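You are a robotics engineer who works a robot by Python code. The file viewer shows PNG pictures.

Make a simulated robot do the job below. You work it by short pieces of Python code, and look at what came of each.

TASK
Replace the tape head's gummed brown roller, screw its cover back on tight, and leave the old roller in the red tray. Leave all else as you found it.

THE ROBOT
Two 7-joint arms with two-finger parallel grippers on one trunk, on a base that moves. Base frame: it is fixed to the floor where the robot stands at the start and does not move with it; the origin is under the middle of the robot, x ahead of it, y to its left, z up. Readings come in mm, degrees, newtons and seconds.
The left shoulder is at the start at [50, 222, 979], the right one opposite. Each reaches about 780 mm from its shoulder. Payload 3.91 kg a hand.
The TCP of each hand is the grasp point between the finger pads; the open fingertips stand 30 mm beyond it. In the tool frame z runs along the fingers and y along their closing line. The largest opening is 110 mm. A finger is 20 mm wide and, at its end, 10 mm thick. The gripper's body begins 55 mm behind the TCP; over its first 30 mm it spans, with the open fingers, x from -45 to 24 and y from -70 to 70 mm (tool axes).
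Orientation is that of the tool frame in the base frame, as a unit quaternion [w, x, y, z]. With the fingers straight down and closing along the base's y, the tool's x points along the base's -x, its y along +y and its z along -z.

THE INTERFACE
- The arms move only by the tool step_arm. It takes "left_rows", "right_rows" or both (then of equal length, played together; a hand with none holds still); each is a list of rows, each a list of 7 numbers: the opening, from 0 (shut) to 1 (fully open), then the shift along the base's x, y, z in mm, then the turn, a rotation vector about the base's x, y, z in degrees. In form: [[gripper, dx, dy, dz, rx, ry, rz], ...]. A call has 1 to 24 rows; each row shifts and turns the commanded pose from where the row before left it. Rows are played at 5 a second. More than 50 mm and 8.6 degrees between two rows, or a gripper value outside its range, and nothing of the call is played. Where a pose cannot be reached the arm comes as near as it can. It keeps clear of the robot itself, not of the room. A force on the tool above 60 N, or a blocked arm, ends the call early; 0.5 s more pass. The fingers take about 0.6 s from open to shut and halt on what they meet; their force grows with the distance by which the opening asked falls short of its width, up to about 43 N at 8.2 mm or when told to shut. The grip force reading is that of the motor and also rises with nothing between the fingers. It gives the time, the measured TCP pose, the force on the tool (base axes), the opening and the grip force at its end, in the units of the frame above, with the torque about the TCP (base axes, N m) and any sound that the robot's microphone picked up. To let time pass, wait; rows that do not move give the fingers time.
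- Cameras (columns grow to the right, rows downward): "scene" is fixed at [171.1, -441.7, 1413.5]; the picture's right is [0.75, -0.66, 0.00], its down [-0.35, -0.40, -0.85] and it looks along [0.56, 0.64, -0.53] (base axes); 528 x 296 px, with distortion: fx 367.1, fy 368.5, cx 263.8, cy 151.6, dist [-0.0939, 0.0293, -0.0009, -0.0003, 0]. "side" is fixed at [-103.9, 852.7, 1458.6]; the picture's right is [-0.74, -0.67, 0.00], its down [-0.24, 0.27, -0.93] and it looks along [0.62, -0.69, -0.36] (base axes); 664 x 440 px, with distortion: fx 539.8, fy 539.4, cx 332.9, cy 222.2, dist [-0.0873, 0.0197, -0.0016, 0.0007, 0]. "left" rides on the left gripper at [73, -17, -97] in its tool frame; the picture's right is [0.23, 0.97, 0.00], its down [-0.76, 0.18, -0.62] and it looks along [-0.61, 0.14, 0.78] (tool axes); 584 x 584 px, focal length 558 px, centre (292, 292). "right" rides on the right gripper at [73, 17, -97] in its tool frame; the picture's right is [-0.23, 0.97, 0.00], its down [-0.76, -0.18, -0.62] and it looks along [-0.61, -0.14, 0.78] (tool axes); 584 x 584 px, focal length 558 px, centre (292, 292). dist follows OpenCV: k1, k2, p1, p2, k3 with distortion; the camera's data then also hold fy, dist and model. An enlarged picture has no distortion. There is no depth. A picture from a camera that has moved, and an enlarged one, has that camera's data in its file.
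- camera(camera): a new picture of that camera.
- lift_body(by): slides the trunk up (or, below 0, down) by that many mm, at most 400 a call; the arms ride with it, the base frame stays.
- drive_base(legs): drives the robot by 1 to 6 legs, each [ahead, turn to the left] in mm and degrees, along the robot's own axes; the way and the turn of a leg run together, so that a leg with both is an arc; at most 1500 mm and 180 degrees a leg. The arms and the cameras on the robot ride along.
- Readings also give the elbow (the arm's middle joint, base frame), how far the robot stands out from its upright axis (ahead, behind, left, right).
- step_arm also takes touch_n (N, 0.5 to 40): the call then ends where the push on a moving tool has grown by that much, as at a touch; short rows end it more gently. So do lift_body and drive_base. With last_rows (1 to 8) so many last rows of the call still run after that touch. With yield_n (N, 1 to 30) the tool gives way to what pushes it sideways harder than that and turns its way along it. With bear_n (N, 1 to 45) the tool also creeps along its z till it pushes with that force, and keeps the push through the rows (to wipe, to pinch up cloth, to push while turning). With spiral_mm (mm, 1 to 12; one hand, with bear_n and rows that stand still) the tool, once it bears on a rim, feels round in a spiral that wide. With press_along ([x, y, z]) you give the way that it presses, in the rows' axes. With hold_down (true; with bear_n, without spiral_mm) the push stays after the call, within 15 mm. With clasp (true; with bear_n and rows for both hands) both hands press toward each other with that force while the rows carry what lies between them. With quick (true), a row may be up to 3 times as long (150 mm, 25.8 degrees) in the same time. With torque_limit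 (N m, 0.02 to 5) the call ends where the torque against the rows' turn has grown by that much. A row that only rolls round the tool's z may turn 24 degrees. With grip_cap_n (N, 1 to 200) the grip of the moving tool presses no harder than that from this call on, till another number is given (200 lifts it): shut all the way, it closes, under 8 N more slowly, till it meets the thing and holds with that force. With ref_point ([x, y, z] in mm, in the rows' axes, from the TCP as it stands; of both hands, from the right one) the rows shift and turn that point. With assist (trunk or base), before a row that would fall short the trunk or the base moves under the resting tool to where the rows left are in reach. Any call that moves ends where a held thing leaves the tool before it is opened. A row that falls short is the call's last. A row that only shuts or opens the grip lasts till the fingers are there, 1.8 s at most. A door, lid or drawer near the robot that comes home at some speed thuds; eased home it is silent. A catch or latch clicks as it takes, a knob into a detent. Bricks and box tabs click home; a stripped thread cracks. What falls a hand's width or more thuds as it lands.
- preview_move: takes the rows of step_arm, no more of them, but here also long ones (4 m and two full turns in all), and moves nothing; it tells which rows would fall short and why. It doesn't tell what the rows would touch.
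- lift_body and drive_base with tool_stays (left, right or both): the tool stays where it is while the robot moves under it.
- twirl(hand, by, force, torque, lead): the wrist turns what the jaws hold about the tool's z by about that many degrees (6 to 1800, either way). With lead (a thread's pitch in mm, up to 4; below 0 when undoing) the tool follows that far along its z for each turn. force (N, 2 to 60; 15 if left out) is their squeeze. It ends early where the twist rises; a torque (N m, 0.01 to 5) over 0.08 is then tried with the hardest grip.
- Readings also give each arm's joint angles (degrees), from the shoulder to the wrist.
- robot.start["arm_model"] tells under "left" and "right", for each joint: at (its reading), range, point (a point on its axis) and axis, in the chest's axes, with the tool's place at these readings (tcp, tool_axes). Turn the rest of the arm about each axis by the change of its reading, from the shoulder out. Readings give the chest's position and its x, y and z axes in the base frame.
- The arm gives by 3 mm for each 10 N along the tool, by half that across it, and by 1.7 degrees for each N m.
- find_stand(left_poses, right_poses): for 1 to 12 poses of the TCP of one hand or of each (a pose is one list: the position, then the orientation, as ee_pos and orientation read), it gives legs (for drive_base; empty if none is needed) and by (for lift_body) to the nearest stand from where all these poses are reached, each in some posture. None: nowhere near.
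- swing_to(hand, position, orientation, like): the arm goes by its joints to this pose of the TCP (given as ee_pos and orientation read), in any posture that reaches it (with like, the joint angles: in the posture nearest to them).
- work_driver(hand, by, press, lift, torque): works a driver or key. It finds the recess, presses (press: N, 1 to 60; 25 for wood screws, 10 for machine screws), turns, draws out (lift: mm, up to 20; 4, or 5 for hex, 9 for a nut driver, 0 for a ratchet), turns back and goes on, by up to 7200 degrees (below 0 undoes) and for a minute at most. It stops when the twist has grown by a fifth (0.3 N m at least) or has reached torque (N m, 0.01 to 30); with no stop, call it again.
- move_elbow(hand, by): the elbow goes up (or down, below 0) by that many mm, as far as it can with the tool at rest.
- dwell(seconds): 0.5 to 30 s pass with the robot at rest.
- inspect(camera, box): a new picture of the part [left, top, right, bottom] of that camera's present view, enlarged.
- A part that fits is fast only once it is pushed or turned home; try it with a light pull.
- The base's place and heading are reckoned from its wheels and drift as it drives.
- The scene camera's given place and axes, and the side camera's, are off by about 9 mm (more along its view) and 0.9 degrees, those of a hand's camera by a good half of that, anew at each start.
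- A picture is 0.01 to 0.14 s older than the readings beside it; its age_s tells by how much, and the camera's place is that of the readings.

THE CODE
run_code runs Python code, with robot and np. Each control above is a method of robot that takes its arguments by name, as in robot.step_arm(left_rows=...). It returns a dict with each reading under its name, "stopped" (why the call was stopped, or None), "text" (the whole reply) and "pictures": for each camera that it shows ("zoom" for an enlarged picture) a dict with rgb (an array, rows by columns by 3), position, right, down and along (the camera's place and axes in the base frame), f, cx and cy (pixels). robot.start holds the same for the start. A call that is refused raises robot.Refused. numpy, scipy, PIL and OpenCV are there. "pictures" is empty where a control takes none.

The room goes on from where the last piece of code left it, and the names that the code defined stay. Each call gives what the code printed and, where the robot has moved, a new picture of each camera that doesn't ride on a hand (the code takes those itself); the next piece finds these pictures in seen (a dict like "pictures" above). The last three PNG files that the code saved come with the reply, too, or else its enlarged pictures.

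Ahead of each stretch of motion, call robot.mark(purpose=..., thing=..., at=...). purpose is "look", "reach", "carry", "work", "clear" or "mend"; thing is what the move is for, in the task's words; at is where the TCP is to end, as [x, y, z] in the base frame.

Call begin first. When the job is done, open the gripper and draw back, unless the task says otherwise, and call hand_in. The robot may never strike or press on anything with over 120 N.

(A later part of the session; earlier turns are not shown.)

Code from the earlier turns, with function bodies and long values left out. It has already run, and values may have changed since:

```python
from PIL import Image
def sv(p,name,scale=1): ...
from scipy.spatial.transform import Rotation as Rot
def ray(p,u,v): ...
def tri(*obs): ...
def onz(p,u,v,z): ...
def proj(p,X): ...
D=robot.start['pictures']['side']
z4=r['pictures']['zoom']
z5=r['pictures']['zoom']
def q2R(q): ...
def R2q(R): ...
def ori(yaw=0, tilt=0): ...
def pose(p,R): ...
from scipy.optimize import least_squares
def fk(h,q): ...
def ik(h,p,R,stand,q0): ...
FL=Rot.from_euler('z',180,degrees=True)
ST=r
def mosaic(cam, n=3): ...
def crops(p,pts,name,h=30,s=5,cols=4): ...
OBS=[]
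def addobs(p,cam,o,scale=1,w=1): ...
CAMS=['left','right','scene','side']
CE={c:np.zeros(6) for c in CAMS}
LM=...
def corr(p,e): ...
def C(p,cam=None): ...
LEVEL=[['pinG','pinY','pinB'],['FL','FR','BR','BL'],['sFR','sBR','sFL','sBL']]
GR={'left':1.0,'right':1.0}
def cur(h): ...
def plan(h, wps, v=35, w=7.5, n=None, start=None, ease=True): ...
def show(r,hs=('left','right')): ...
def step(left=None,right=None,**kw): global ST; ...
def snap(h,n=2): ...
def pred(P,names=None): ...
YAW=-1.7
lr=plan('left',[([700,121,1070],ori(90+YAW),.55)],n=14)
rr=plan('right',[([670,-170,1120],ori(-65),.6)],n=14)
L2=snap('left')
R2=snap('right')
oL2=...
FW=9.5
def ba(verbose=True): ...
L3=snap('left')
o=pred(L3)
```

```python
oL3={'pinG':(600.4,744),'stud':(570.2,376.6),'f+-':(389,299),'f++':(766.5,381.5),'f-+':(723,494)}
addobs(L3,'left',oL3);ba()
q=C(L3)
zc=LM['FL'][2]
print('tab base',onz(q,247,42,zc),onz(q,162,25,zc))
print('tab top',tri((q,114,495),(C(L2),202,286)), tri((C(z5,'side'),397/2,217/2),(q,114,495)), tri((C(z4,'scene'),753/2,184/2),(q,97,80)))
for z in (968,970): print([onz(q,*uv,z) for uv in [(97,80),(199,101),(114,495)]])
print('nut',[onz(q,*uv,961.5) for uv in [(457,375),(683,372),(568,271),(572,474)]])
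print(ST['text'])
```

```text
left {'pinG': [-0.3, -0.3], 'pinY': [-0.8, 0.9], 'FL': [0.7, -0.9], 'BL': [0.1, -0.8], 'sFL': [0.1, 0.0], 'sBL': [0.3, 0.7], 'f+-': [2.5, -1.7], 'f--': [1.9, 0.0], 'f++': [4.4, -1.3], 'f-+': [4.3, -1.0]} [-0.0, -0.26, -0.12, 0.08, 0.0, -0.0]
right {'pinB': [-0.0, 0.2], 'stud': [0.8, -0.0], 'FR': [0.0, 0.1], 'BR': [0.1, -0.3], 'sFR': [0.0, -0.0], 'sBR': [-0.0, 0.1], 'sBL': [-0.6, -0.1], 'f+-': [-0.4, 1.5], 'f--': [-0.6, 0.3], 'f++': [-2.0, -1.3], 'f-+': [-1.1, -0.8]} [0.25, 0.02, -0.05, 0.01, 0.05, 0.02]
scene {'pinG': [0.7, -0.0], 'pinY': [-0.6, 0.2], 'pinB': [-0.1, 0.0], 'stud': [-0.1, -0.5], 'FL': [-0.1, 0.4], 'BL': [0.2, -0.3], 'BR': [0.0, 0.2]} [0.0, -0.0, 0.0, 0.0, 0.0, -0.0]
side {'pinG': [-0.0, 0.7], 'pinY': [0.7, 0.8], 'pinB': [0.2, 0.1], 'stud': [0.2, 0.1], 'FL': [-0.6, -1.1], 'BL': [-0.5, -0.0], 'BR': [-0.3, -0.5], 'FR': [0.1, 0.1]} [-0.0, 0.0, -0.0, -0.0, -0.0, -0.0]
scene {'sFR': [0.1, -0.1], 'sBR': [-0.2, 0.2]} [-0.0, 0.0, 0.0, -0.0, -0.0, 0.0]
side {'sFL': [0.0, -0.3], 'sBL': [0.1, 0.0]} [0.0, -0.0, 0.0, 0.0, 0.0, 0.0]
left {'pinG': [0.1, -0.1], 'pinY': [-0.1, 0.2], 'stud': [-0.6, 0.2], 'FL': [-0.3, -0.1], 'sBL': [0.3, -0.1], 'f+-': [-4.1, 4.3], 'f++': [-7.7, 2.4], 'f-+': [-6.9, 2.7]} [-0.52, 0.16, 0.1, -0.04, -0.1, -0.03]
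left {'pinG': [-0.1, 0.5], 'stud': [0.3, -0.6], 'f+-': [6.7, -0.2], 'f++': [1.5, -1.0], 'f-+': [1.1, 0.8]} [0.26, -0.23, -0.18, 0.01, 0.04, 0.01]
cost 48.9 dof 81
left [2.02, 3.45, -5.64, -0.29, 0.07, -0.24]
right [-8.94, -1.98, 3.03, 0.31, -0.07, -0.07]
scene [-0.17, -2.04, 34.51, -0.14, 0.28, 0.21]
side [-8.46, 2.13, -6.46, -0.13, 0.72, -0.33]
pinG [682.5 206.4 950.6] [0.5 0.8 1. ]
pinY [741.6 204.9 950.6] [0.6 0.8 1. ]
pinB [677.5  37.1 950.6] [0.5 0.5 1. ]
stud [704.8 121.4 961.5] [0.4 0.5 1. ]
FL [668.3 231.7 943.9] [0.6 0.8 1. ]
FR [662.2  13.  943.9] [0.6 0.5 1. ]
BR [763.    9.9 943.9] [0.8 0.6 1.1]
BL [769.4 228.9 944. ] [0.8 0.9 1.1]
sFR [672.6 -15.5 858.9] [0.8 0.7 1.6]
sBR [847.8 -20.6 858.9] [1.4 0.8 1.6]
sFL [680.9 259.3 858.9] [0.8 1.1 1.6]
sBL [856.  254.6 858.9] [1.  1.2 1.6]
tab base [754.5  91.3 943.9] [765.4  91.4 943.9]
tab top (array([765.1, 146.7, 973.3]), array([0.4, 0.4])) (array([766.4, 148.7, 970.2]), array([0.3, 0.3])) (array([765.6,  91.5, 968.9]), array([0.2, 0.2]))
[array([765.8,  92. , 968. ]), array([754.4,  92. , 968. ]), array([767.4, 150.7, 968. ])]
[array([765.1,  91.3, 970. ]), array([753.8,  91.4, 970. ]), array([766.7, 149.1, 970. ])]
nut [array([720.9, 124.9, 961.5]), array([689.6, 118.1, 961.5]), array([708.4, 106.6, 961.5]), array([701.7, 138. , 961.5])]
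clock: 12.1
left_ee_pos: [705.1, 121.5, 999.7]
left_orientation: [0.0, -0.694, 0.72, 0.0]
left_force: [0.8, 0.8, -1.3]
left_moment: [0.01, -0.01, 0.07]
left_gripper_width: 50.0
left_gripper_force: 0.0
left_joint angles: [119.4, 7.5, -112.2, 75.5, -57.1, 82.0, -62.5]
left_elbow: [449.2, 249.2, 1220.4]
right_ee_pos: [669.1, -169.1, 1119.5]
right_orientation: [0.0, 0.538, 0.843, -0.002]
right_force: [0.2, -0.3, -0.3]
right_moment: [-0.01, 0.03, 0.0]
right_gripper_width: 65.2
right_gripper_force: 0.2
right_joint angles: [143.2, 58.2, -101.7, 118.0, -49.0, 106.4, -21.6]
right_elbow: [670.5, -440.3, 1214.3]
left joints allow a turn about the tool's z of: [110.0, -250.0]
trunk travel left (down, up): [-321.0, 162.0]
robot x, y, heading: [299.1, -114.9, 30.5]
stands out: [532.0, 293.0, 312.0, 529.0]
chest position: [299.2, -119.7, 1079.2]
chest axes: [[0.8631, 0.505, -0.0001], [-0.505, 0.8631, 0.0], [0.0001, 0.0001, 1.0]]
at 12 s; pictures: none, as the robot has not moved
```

```python
step(left=plan('left',[([704.9,121.6,978.5],None,.38)],v=15,ease=False))
L4=snap('left')
robot.mark(purpose='work',thing="cover's thumb nut",at=[704.9,121.6,981])
r=robot.twirl(hand='left',by=-720,force=25,torque=1.5,lead=-1.25);ST=r;print(r['text'])
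L5=snap('left')
Image.fromarray(np.hstack([L4['rgb'][200:800,280:880],L5['rgb'][200:800,280:880]])).save('a.png')
zz=robot.inspect(camera='side',box=[218,225,329,299])['pictures']['zoom'];sv(zz,'b.png',2)
```

```text
t 12.8 stopped: None {"left joints allow a turn about the tool's z of": [110.0, -250.0]} chest [299.2, -119.8, 1079.2]
  left [704.7, 119.8, 979.4] [0.0, -0.694, 0.72, 0.0] F [0.5, 0.2, -0.2] M [0.0, 0.02, -0.02] w 42.0 0.1 q [117.6, 7.8, -113.1, 77.1, -58.6, 79.6, -61.5]
clock: 40.8
left_ee_pos: [704.5, 119.9, 980.0]
left_orientation: [0.001, 0.714, 0.7, -0.004]
left_force: [0.3, 0.3, 0.5]
left_mean force: [0.19, -0.33, -0.43]
left_moment: [0.03, -0.05, 0.01]
left_gripper_width: 48.1
left_gripper_force: 0.1
left_joint angles: [118.8, 7.1, -114.6, 76.5, -56.5, 79.2, 118.2]
left_elbow: [450.9, 248.3, 1218.4]
right_ee_pos: [669.0, -169.2, 1119.5]
right_orientation: [0.0, 0.538, 0.843, -0.002]
right_force: [-0.3, -0.1, -0.4]
right_mean force: [0.17, -0.03, 0.24]
right_moment: [0.03, 0.01, 0.02]
right_gripper_width: 65.2
right_gripper_force: 0.1
right_joint angles: [143.2, 58.2, -101.7, 118.0, -49.0, 106.5, -21.6]
right_elbow: [670.5, -440.3, 1214.3]
trunk travel left (down, up): [-321.0, 161.0]
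robot x, y, heading: [299.1, -114.9, 30.5]
stands out: [532.0, 293.0, 310.0, 529.0]
chest position: [299.1, -119.8, 1079.1]
chest axes: [[0.8631, 0.505, 0.0], [-0.505, 0.8631, 0.0], [0.0, 0.0, 1.0]]
fingers rolled: -720.0
strokes: 5
at 41 s; pictures: scene, side, a.png, b.png
```

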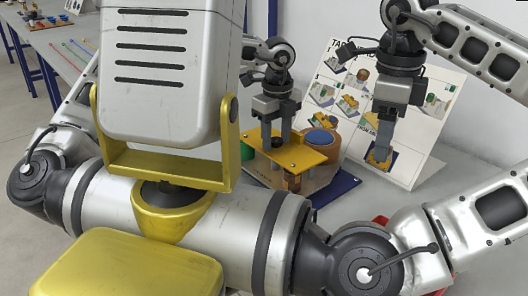

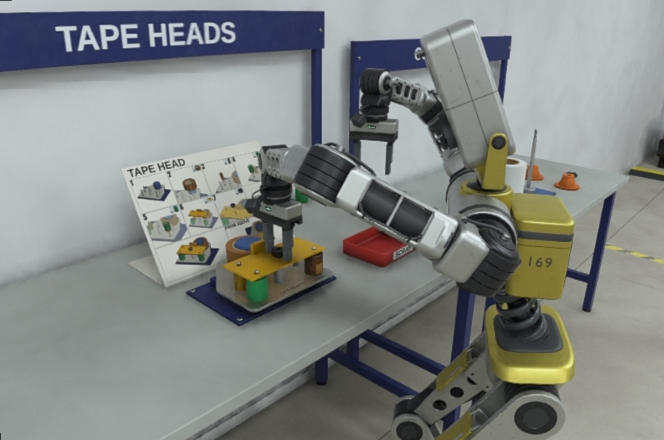

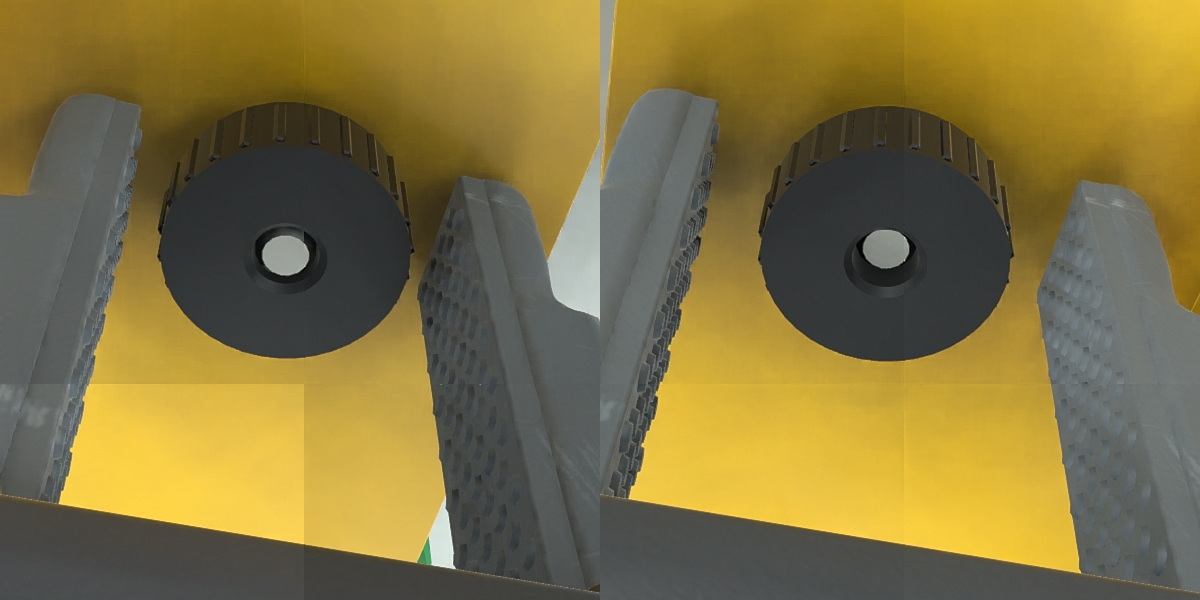

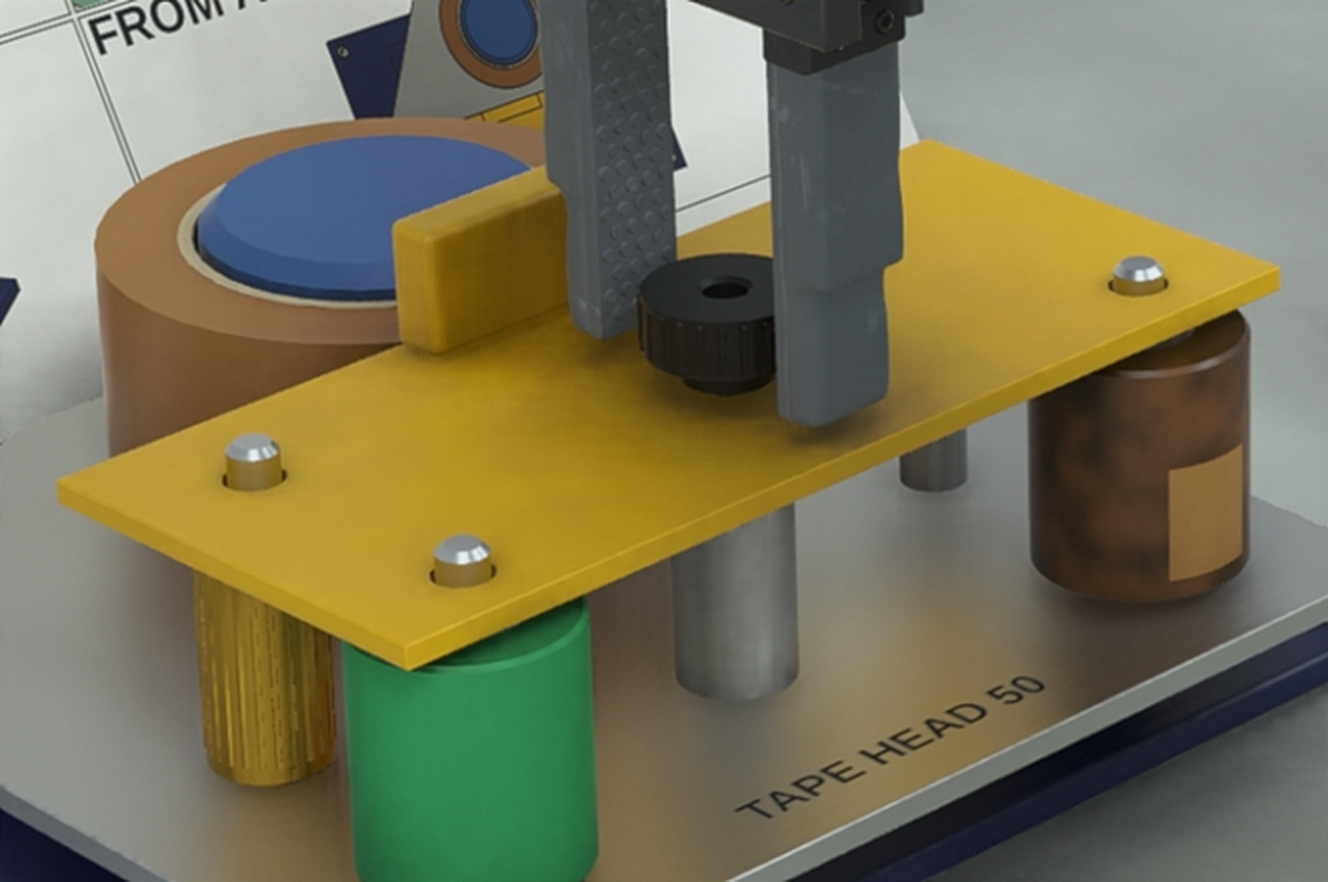

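```python
import time;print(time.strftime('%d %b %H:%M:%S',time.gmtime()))
robot.mark(purpose='work',thing="cover's thumb nut",at=[704.7,120.5,987])
r=robot.twirl(hand='left',by=-1800,force=15,lead=-1.25);ST=r;show(r,['left'])
L6=snap('left');sv(L6,'a.png',.7)
zz=robot.inspect(camera='side',box=[218,225,329,299])['pictures']['zoom'];sv(zz,'b.png',2)
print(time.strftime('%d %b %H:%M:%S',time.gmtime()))
```

```text
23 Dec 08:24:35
t 74.1 stopped: it has come off its thread and is still held {'fingers rolled': -770.0, 'strokes': 5} chest [299.1, -119.8, 1078.8]
  left [704.2, 121.5, 988.4] [0.003, 0.354, 0.935, 0.0] F [0.2, -0.6, 1.0] M [0.0, 0.01, 0.01] w 31.4 12.1 q [111.1, 9.9, -101.5, 76.5, -68.2, 87.6, 172.2]
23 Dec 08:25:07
at 74 s; pictures: scene, side, a.png, b.png
```

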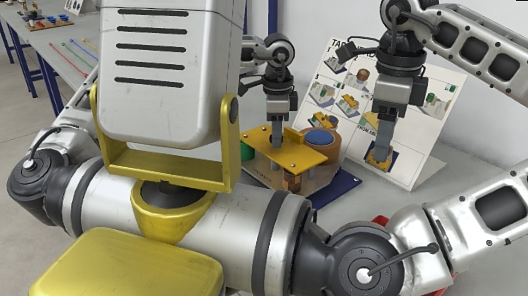

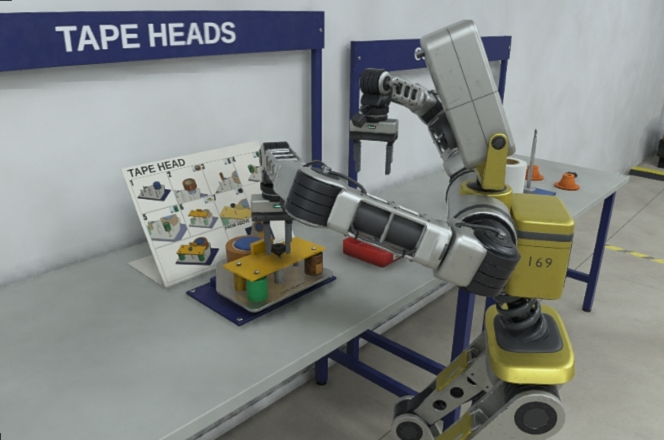

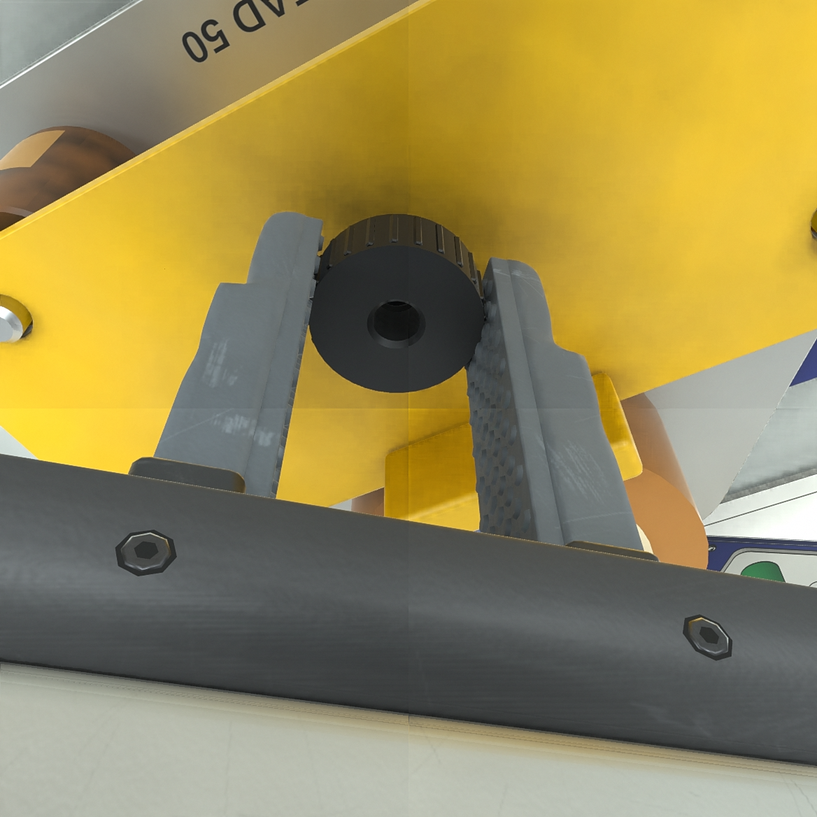

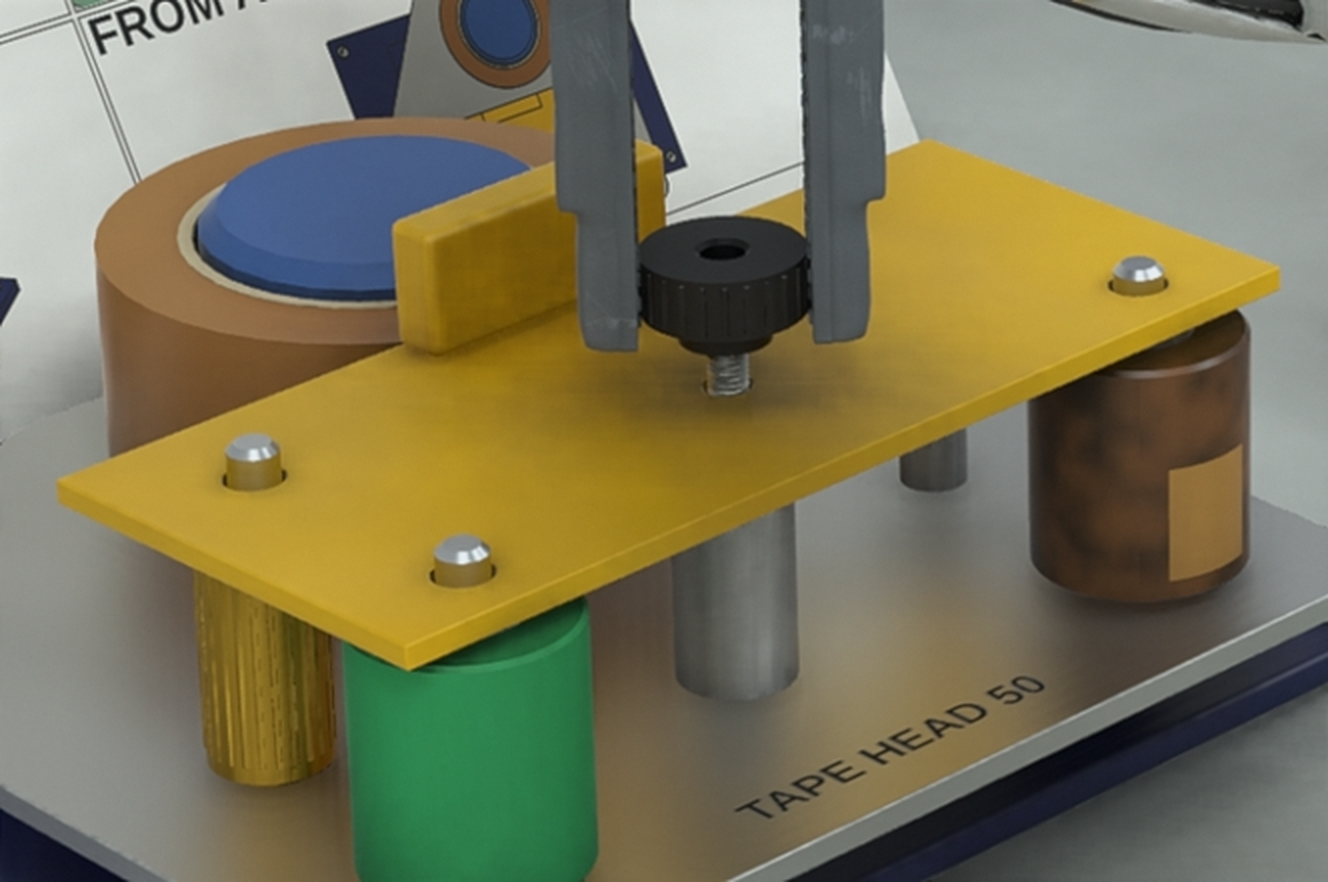

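```python
NUT_OFF=cur('left');GR['left']=.245
robot.mark(purpose='carry',thing="cover's thumb nut",at=[610,320,885])
p,R=cur('left')
rows=[[.245,0,0,6,0,0,0],[.245,0,0,10,0,0,0]]+plan('left',[([695,135,1018],ori(-45),None),([630,280,1005],ori(-75),None),([610,320,950],ori(-90+YAW),None),([610,320,893],None,None)],start=(p+[0,0,16],R))
step(left=rows)
if not ST['stopped']:
    step(left=[[.245,0,0,-1.5,0,0,0]]*10,touch_n=2.5)
L7=snap('left');sv(L7,'a.png',.7)
uv=proj(C(D,'side'),[610,320,870]);zz=robot.inspect(camera='side',box=[int(uv[0]-55),int(uv[1]-40),int(uv[0]+56),int(uv[1]+34)])['pictures']['zoom'];sv(zz,'b.png',1.5)
```

```text
t 77.2 stopped: None {"left joints allow a turn about the tool's z of": [270.0, -70.0]} chest [299.1, -119.8, 1078.9]
  left [609.6, 319.3, 892.0] [-0.002, 0.718, 0.696, -0.002] F [0.0, -0.7, -0.7] M [0.04, -0.03, -0.01] w 30.8 20.3 q [99.4, 43.6, -103.0, 90.6, -83.2, 83.7, 103.8]
t 79.4 stopped: stopped in row 9 (left hand): the force on the tool changed by as much as was asked; the commanded pose now lies on the row's line, as far along as the tool got {"left joints allow a turn about the tool's z of": [270.0, -70.0], 'stopped in row 9 (left hand)': "the force on the tool changed by as much as was asked; the commanded pose now lies on the row's line, as far along as the tool got"} chest [299.1, -119.8, 1078.7]
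  left [610.8, 318.6, 883.5] [-0.002, 0.717, 0.697, -0.002] F [-0.9, 0.5, 0.0] M [-0.01, 0.01, 0.0] w 30.8 20.9 q [99.5, 43.3, -104.8, 90.7, -83.1, 82.0, 103.9]
at 79 s; pictures: scene, side, a.png, b.png
```

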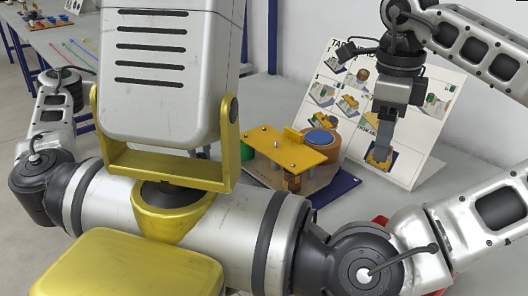

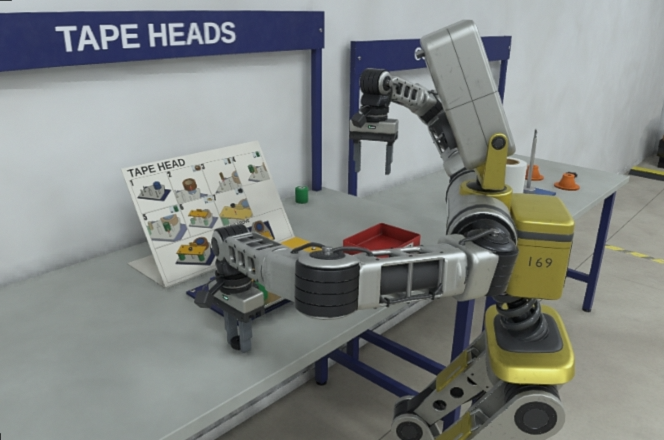

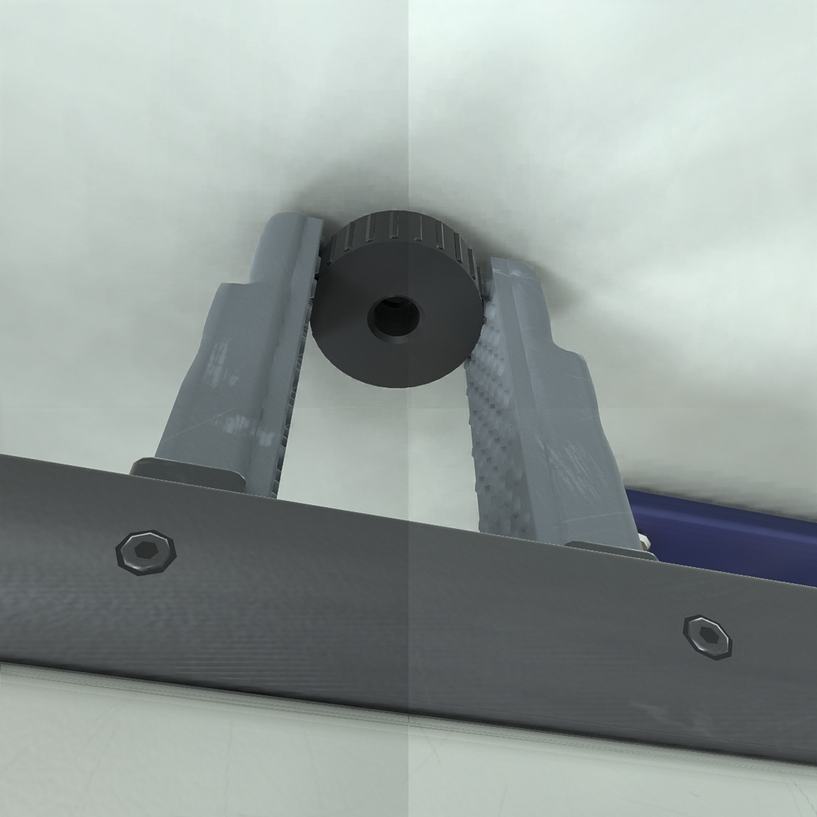

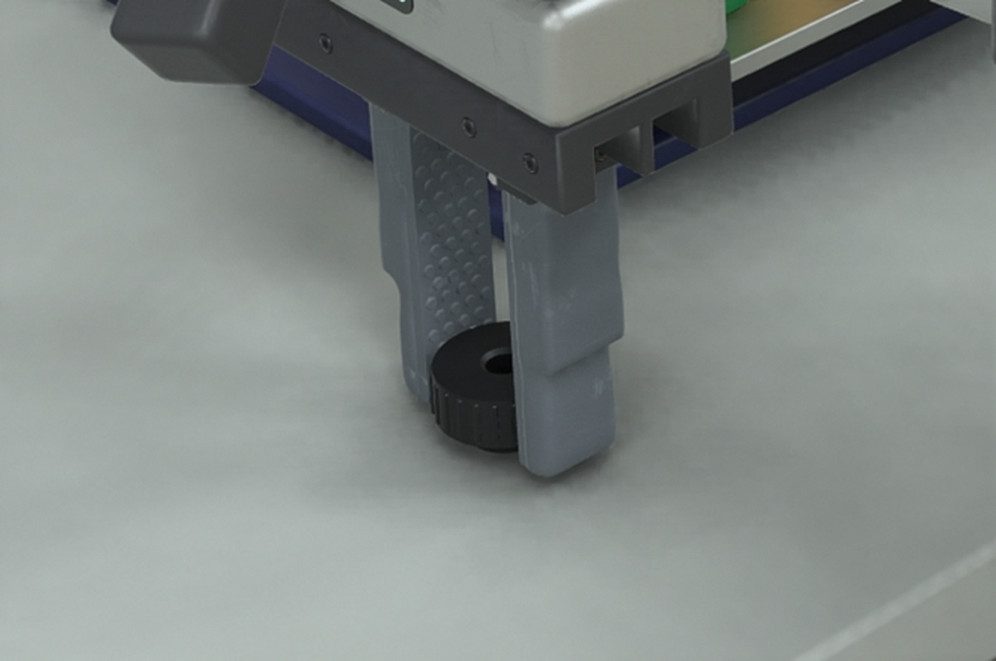

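```python
NUT_DOWN=cur('left')
robot.mark(purpose='clear',thing="cover's thumb nut",at=[610.8,318.6,900])
step(left=[[.42,0,0,0,0,0,0]])
L8=snap('left')
robot.mark(purpose='reach',thing="tape head's cover",at=[761,120,978])
p,R=cur('left')
step(left=plan('left',[(p+[0,0,60],None,None),([630,290,1010],None,None),([740,150,1030],ori(-90+YAW),.34),([761,120,1012],None,None)]))
L9=snap('left');sv(L9,'a.png');sv(L8,'b.png',.5)
o=pred(L9);crops(L9,o,'c.png')
```

```text
t 79.9 stopped: None {'left_mean force': [-0.14, 0.16, 0.12], 'right_mean force': [0.03, 0.25, 0.01], "left joints allow a turn about the tool's z of": [270.0, -70.0]} chest [299.1, -119.8, 1078.8]
  left [610.8, 318.5, 883.5] [-0.002, 0.717, 0.697, -0.002] F [1.2, 0.7, 0.5] M [-0.01, 0.01, -0.02] w 46.0 0.0 q [99.5, 43.3, -104.8, 90.7, -83.1, 82.0, 103.9]
t 82.7 stopped: None {"left joints allow a turn about the tool's z of": [280.0, -60.0]} chest [299.2, -119.8, 1078.8]
  left [762.0, 119.1, 1013.0] [0.001, 0.718, 0.697, 0.002] F [-0.7, 0.1, 0.1] M [-0.01, -0.02, -0.02] w 38.9 0.0 q [107.4, -1.8, -95.3, 51.7, -72.9, 96.0, 111.6]
at 83 s; pictures: scene, side, a.png, b.png, c.png
```

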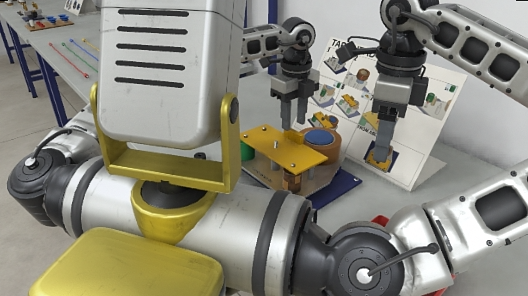

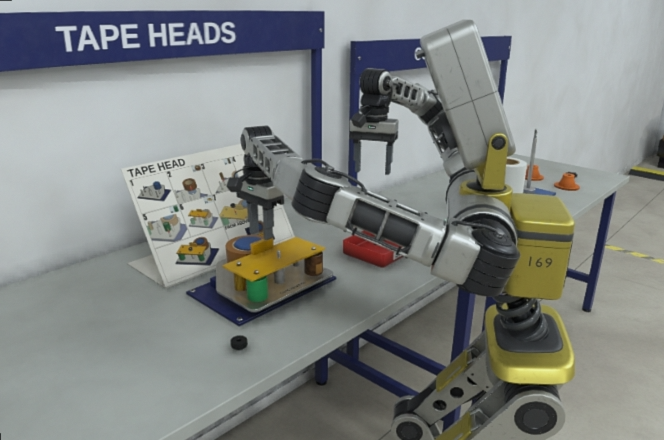

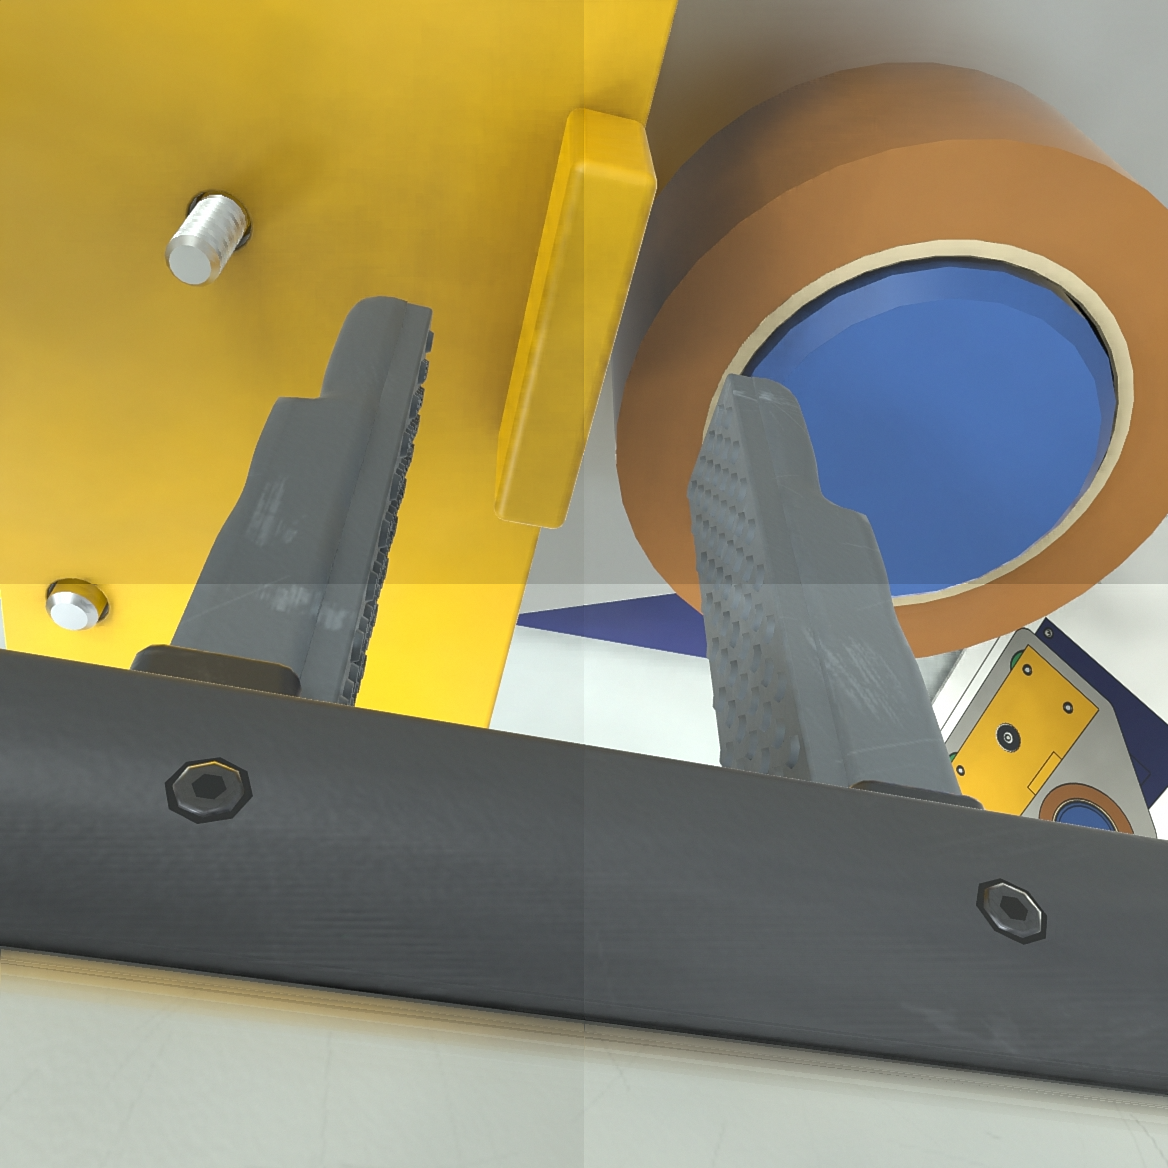

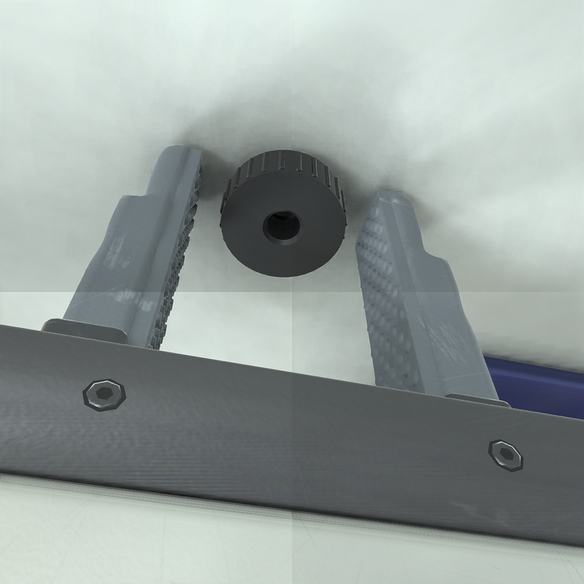

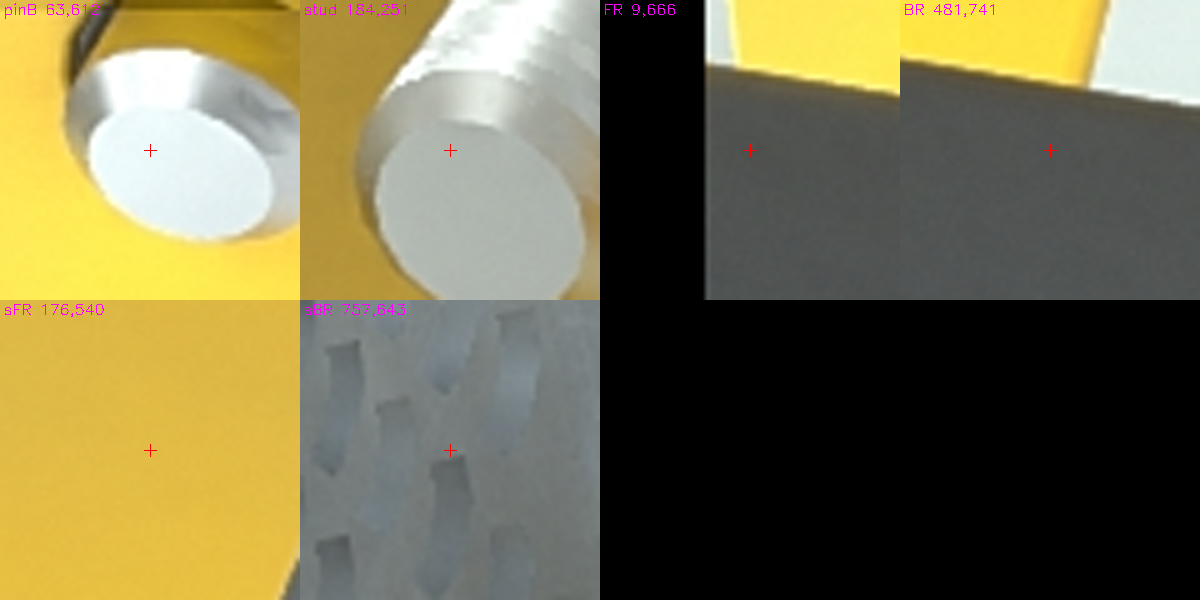

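```python
addobs(L9,'left',{'pinB':(69.2,616.6),'stud':(190,265),'f+-':(432,309),'f++':(728,373),'f-+':(686,488)})
addobs(L4,'left',{'stud':(565.5,455.5)})
addobs(L5,'left',{'stud':(565.5,448)})
ba()
q=C(L9)
print('tab',[onz(q,*uv,969) for uv in [(574,166),(657,182),(494,518),(562,529)]])
print('stud,pinB by this view',onz(q,190,265,LM['stud'][2]),onz(q,69.2,616.6,LM['pinB'][2]))
```

```text
left {'pinG': [-0.6, -0.1], 'pinY': [-0.7, 0.7], 'FL': [0.3, -0.6], 'BL': [0.1, -1.0], 'sFL': [0.2, 0.1], 'sBL': [0.8, 0.5], 'f+-': [5.2, -1.2], 'f--': [4.7, -0.4], 'f++': [3.4, -2.2], 'f-+': [3.7, -2.4]} [-0.13, -0.24, -0.11, 0.09, -0.01, -0.01]
right {'pinB': [0.4, 0.2], 'stud': [0.5, 0.3], 'FR': [0.0, 0.1], 'BR': [0.1, -0.2], 'sFR': [-0.0, -0.1], 'sBR': [-0.1, 0.1], 'sBL': [-0.6, -0.3], 'f+-': [-0.7, 2.0], 'f--': [-0.6, 0.5], 'f++': [-2.4, -2.2], 'f-+': [-1.3, -1.8]} [0.32, 0.12, -0.04, -0.01, 0.06, 0.04]
scene {'pinG': [0.6, 0.1], 'pinY': [-0.5, 0.3], 'pinB': [-0.3, 0.2], 'stud': [0.3, -0.8], 'FL': [-0.3, 0.4], 'BL': [0.3, -0.3], 'BR': [0.0, 0.2]} [0.0, 0.0, 0.0, -0.0, 0.0, 0.0]
side {'pinG': [-0.1, 0.9], 'pinY': [0.7, 1.0], 'pinB': [-0.0, 0.5], 'stud': [0.6, -0.7], 'FL': [-0.7, -1.1], 'BL': [-0.6, 0.1], 'BR': [-0.2, -0.4], 'FR': [0.1, 0.0]} [-0.0, 0.01, -0.0, -0.01, -0.0, -0.0]
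scene {'sFR': [0.1, -0.3], 'sBR': [-0.2, 0.1]} [-0.0, -0.0, 0.0, 0.0, -0.0, -0.0]
side {'sFL': [0.2, -0.5], 'sBL': [0.1, -0.0]} [0.0, -0.01, 0.0, 0.01, 0.0, 0.0]
left {'pinG': [0.2, -0.0], 'pinY': [-0.3, 0.2], 'stud': [-0.5, 0.1], 'FL': [-0.0, -0.0], 'sBL': [0.0, -0.2], 'f+-': [-2.5, 4.4], 'f++': [-8.3, 1.6], 'f-+': [-7.1, 1.4]} [-0.4, 0.09, -0.02, -0.01, -0.09, -0.02]
left {'pinG': [-0.1, 0.6], 'stud': [0.3, -0.5], 'f+-': [7.9, -0.2], 'f++': [1.0, -1.7], 'f-+': [1.1, -0.5]} [0.27, -0.15, -0.17, -0.0, 0.04, 0.02]
left {'pinB': [0.1, 0.6], 'stud': [-0.4, -0.6], 'f+-': [10.6, 6.9], 'f++': [1.4, 4.7], 'f-+': [2.9, 3.7]} [-0.35, -0.2, -0.33, 0.02, -0.08, -0.03]
left {'stud': [-0.6, -0.3]} [-0.77, -0.44, -0.07, 0.07, -0.12, -0.01]
left {'stud': [-0.4, -0.1]} [-0.45, -0.11, -0.02, 0.02, -0.07, -0.01]
cost 80.7 dof 95
left [2.45, 3.32, -6.42, -0.42, -0.11, -0.24]
right [-8.79, -2.3, 3.01, 0.18, -0.12, 0.03]
scene [-1.38, -2.81, 37.13, -0.09, 0.4, 0.23]
side [-8.8, 0.96, -2.97, -0.11, 0.74, -0.23]
pinG [682.9 205.5 952.4] [0.4 0.5 0.6]
pinY [741.8 203.9 952.4] [0.4 0.5 0.6]
pinB [677.6  37.  952.3] [0.3 0.4 0.6]
stud [705.  120.6 963.6] [0.2 0.2 0.5]
FL [668.8 230.8 945.7] [0.4 0.5 0.6]
FR [662.3  13.  945.8] [0.5 0.4 0.6]
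BR [762.7   9.7 945.8] [0.6 0.5 0.7]
BL [769.7 227.8 945.8] [0.6 0.6 0.7]
sFR [672.8 -15.4 861.4] [0.7 0.6 1.1]
sBR [847.2 -20.7 861.4] [1.2 0.7 1.1]
sFL [681.3 258.3 861.4] [0.7 0.8 1.1]
sBL [856.1 253.4 861.5] [0.8 0.8 1.1]
tab [array([756.7, 146.8, 969. ]), array([767.9, 147. , 969. ]), array([755. ,  88.7, 969. ]), array([766.3,  88.7, 969. ])]
stud,pinB by this view [705.7 120.3 963.6] [678.4  37.  952.3]
at 83 s; pictures: none, as the robot has not moved
```

```python
rows=plan('left',[([760.8,119.6,980],ori(-90+YAW),.26)],v=18,ease=False)+[[0,0,0,0,0,0,0]]
step(left=rows)
L10=snap('left');sv(L10,'a.png',.7)
zz=robot.inspect(camera='side',box=[218,225,329,299])['pictures']['zoom'];sv(zz,'b.png',1.5)
```

```text
t 84.0 stopped: None {"left joints allow a turn about the tool's z of": [280.0, -60.0]} chest [299.3, -119.9, 1078.8]
  left [759.8, 119.3, 980.7] [0.001, 0.717, 0.697, 0.003] F [2.9, -0.5, 2.4] M [0.02, 0.12, 0.05] w 11.8 43.0 q [104.6, -0.2, -96.7, 55.6, -74.4, 92.5, 113.4]
at 84 s; pictures: scene, side, a.png, b.png
```

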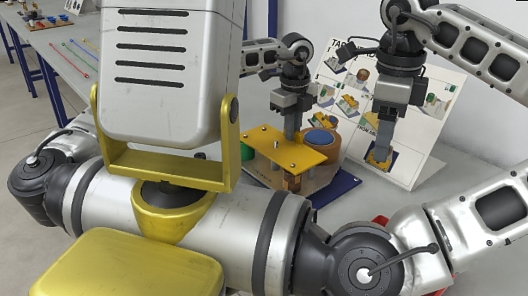

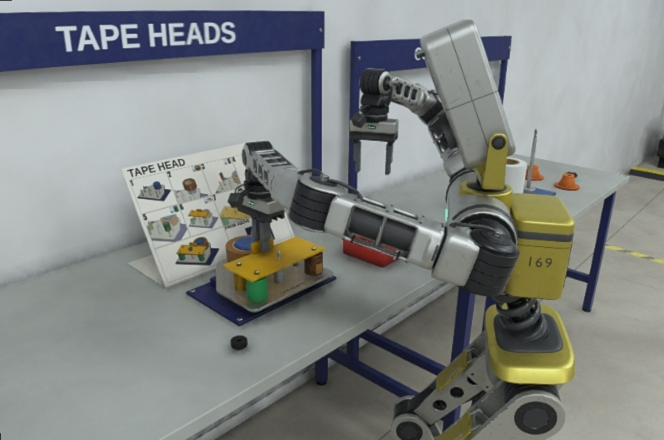

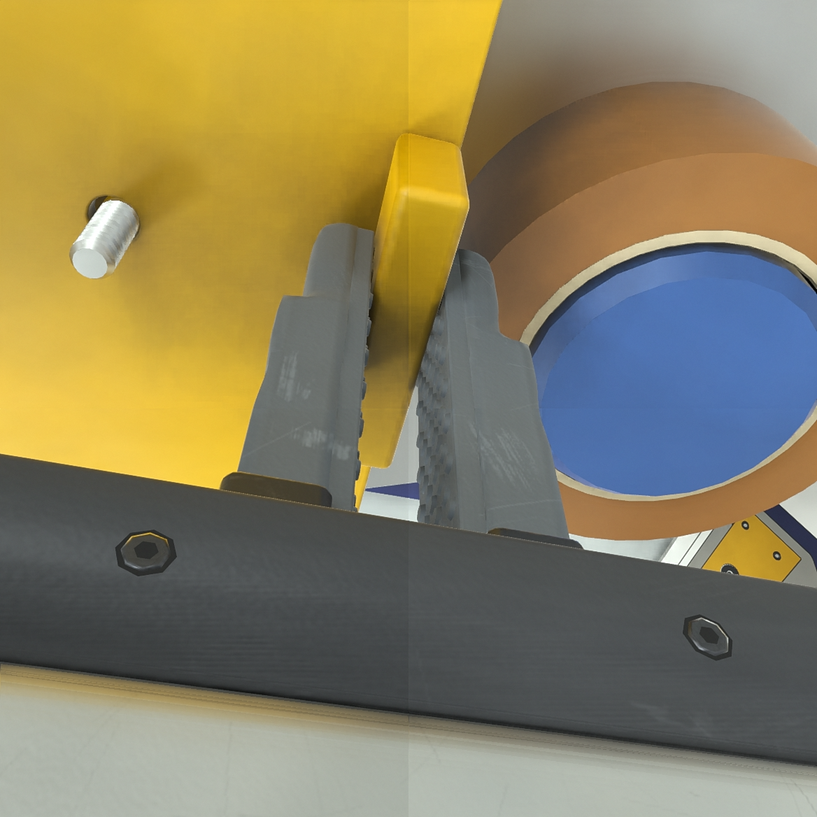

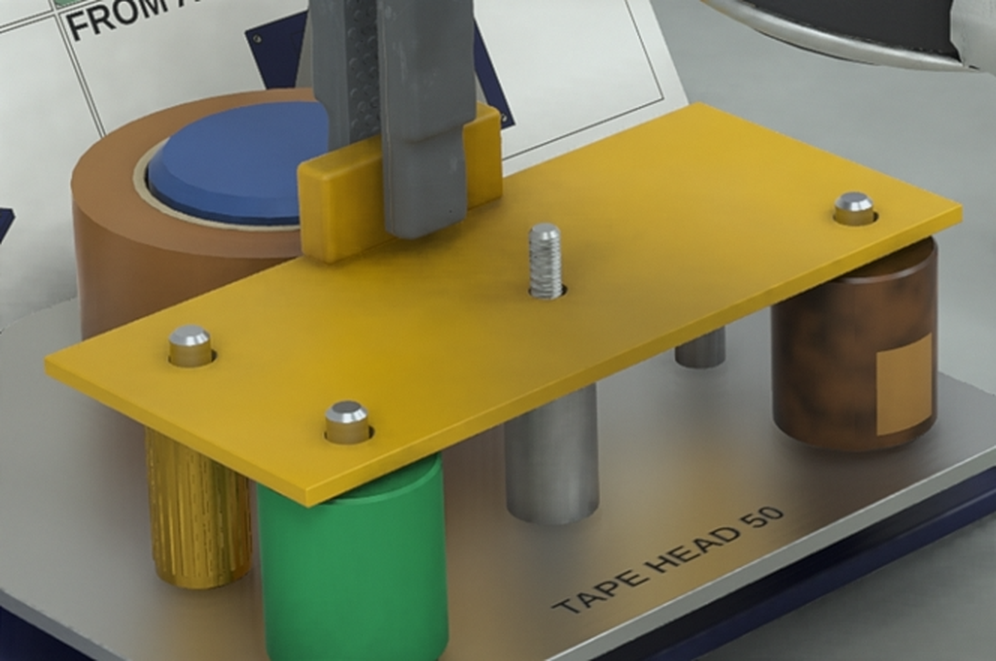

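```python
COVER=cur('left')
robot.mark(purpose='carry',thing="tape head's cover",at=[700,390,1020])
step(left=[[0,1,0,3,0,0,0]]+[[0,0,0,5,0,0,0]]*5,touch_n=14)
COVER_UP=cur('left')
L11=snap('left');sv(L11,'a.png',.7)
zc1=robot.inspect(camera='side',box=[218,215,329,289])['pictures']['zoom'];sv(zc1,'b.png',1.5)
zc2=robot.inspect(camera='scene',box=[232,112,332,168])['pictures']['zoom']
```

```text
t 85.6 stopped: None {"left joints allow a turn about the tool's z of": [280.0, -60.0]} chest [299.2, -119.7, 1078.8]
  left [760.5, 119.8, 1008.0] [0.0, 0.717, 0.697, 0.0] F [-0.6, 0.0, -3.5] M [0.03, -0.15, 0.02] w 11.7 42.9 q [106.9, -1.7, -95.5, 51.8, -73.1, 95.7, 111.6]
at 86 s; pictures: scene, side, a.png, b.png
```

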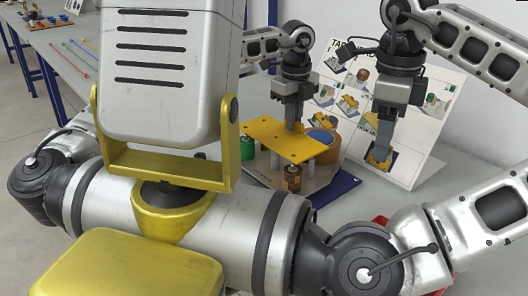

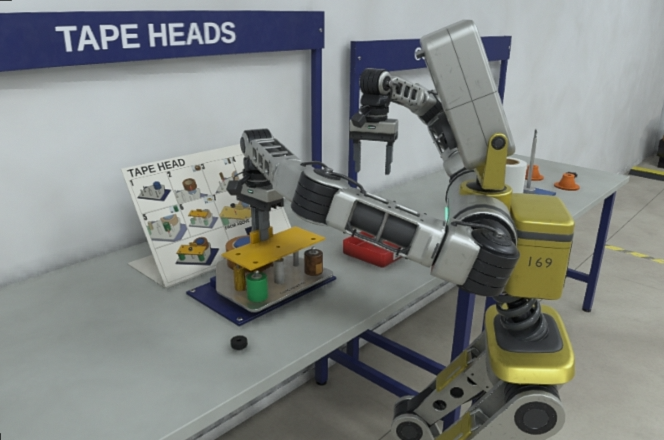

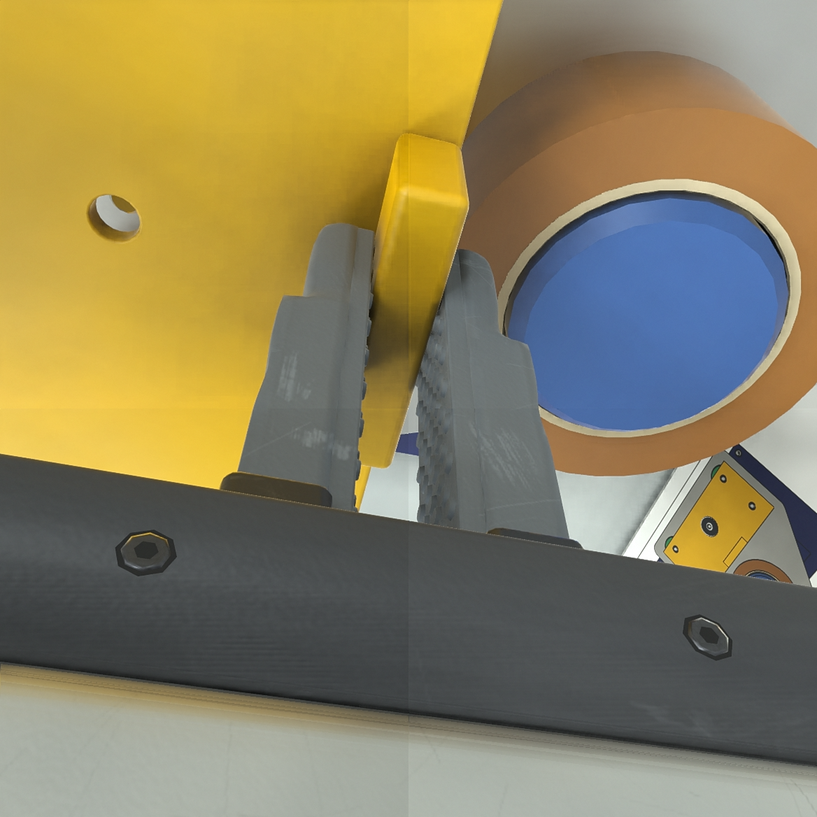

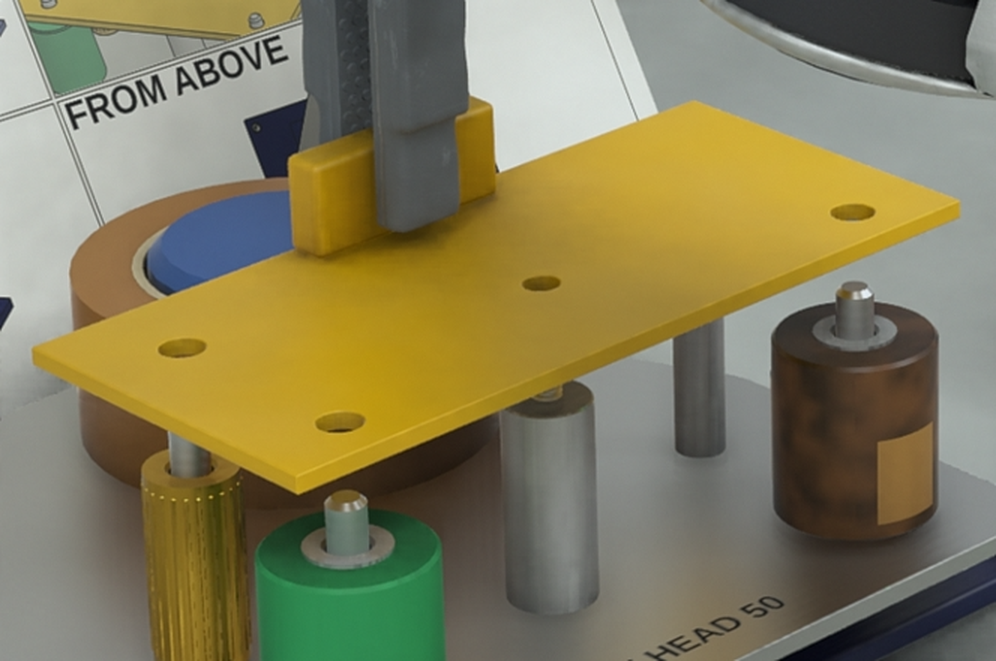

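```python
st=(299.2,-119.8,30.33,1078.8);B=Rot.from_euler('z',st[2],degrees=True);O=np.array([st[0],st[1],st[3]])
def links(h,q):
    P,M,pts=fk(h,q);return B.apply(np.array([pts[1],pts[3],pts[5],P]))+O
def sight(h,q,cam,X):
    L=links(h,q);pts=np.vstack([np.linspace(L[i],L[i+1],20) for i in range(3)]);o=cam['position'];d=(X-o)/np.linalg.norm(X-o)
    return np.linalg.norm(np.cross(pts-o,d),axis=1).min()
q0=np.array(ST['left_joint angles']);print(sight('left',q0,C(D,'side'),LM['pinB']),ST['left_elbow'])
for p in ([740,330,1020],[720,300,1080],[700,300,1110],[680,310,1130],[700,330,1100]):
    q,e,el=ik('left',p,ori(-90+YAW),st,q0);print(p,q,round(e,1),el,sight('left',q,C(D,'side'),LM['pinB']).round())
q=C(zc1,'side')
def onaxis(p,u,v,xy):
    o,d=ray(p,u,v);t=((np.array(xy[:2])-o[:2])@d[:2])/(d[:2]@d[:2]);return o+t*d
print('roller top',onaxis(q,854/1.5,331/1.5,LM['pinB']),'bottom',onaxis(q,854/1.5,506/1.5,LM['pinB']),'pin',onaxis(q,854/1.5,286/1.5,LM['pinB']),'dia',np.linalg.norm(onaxis(q,771/1.5,335/1.5,LM['pinB'])-onaxis(q,940/1.5,335/1.5,LM['pinB'])))
print(R2q(ori(35)*FL),R2q(ori(-145)))
```

```text
85.40548990192572 [489.8, 213.5, 1163.2]
[740, 330, 1020] [105.5   9.1 -98.9  30.3 -76.8 100.   79.2] 0.0 [ 464.   265.9 1155.3] 55.0
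[720, 300, 1080] [112.2  12.3 -96.4  40.2 -74.6 105.5  86.8] 0.0 [ 444.5  273.5 1188.1] 77.0
[700, 300, 1110] [115.5  15.3 -95.3  44.2 -73.6 108.6  88.5] 0.0 [ 428.8  281.9 1203. ] 85.0
[680, 310, 1130] [117.8  18.5 -94.7  47.  -73.1 110.9  88.5] 0.0 [ 413.   291.7 1211.8] 87.0
[700, 330, 1100] [114.2  15.4 -96.7  39.  -75.  107.9  82.6] 0.0 [ 430.9  283.9 1196.3] 79.0
roller top [677.7  37.1 939.9] bottom [677.8  37.2 889.3] pin [677.6  37.  952.7] dia 43.8477016651993
[0.0, 0.9537169507482269, 0.3007057995042732, 0.0] [0.0, 0.9537169507482269, 0.30070579950427306, 0.0]
at 86 s; pictures: none, as the robot has not moved
```

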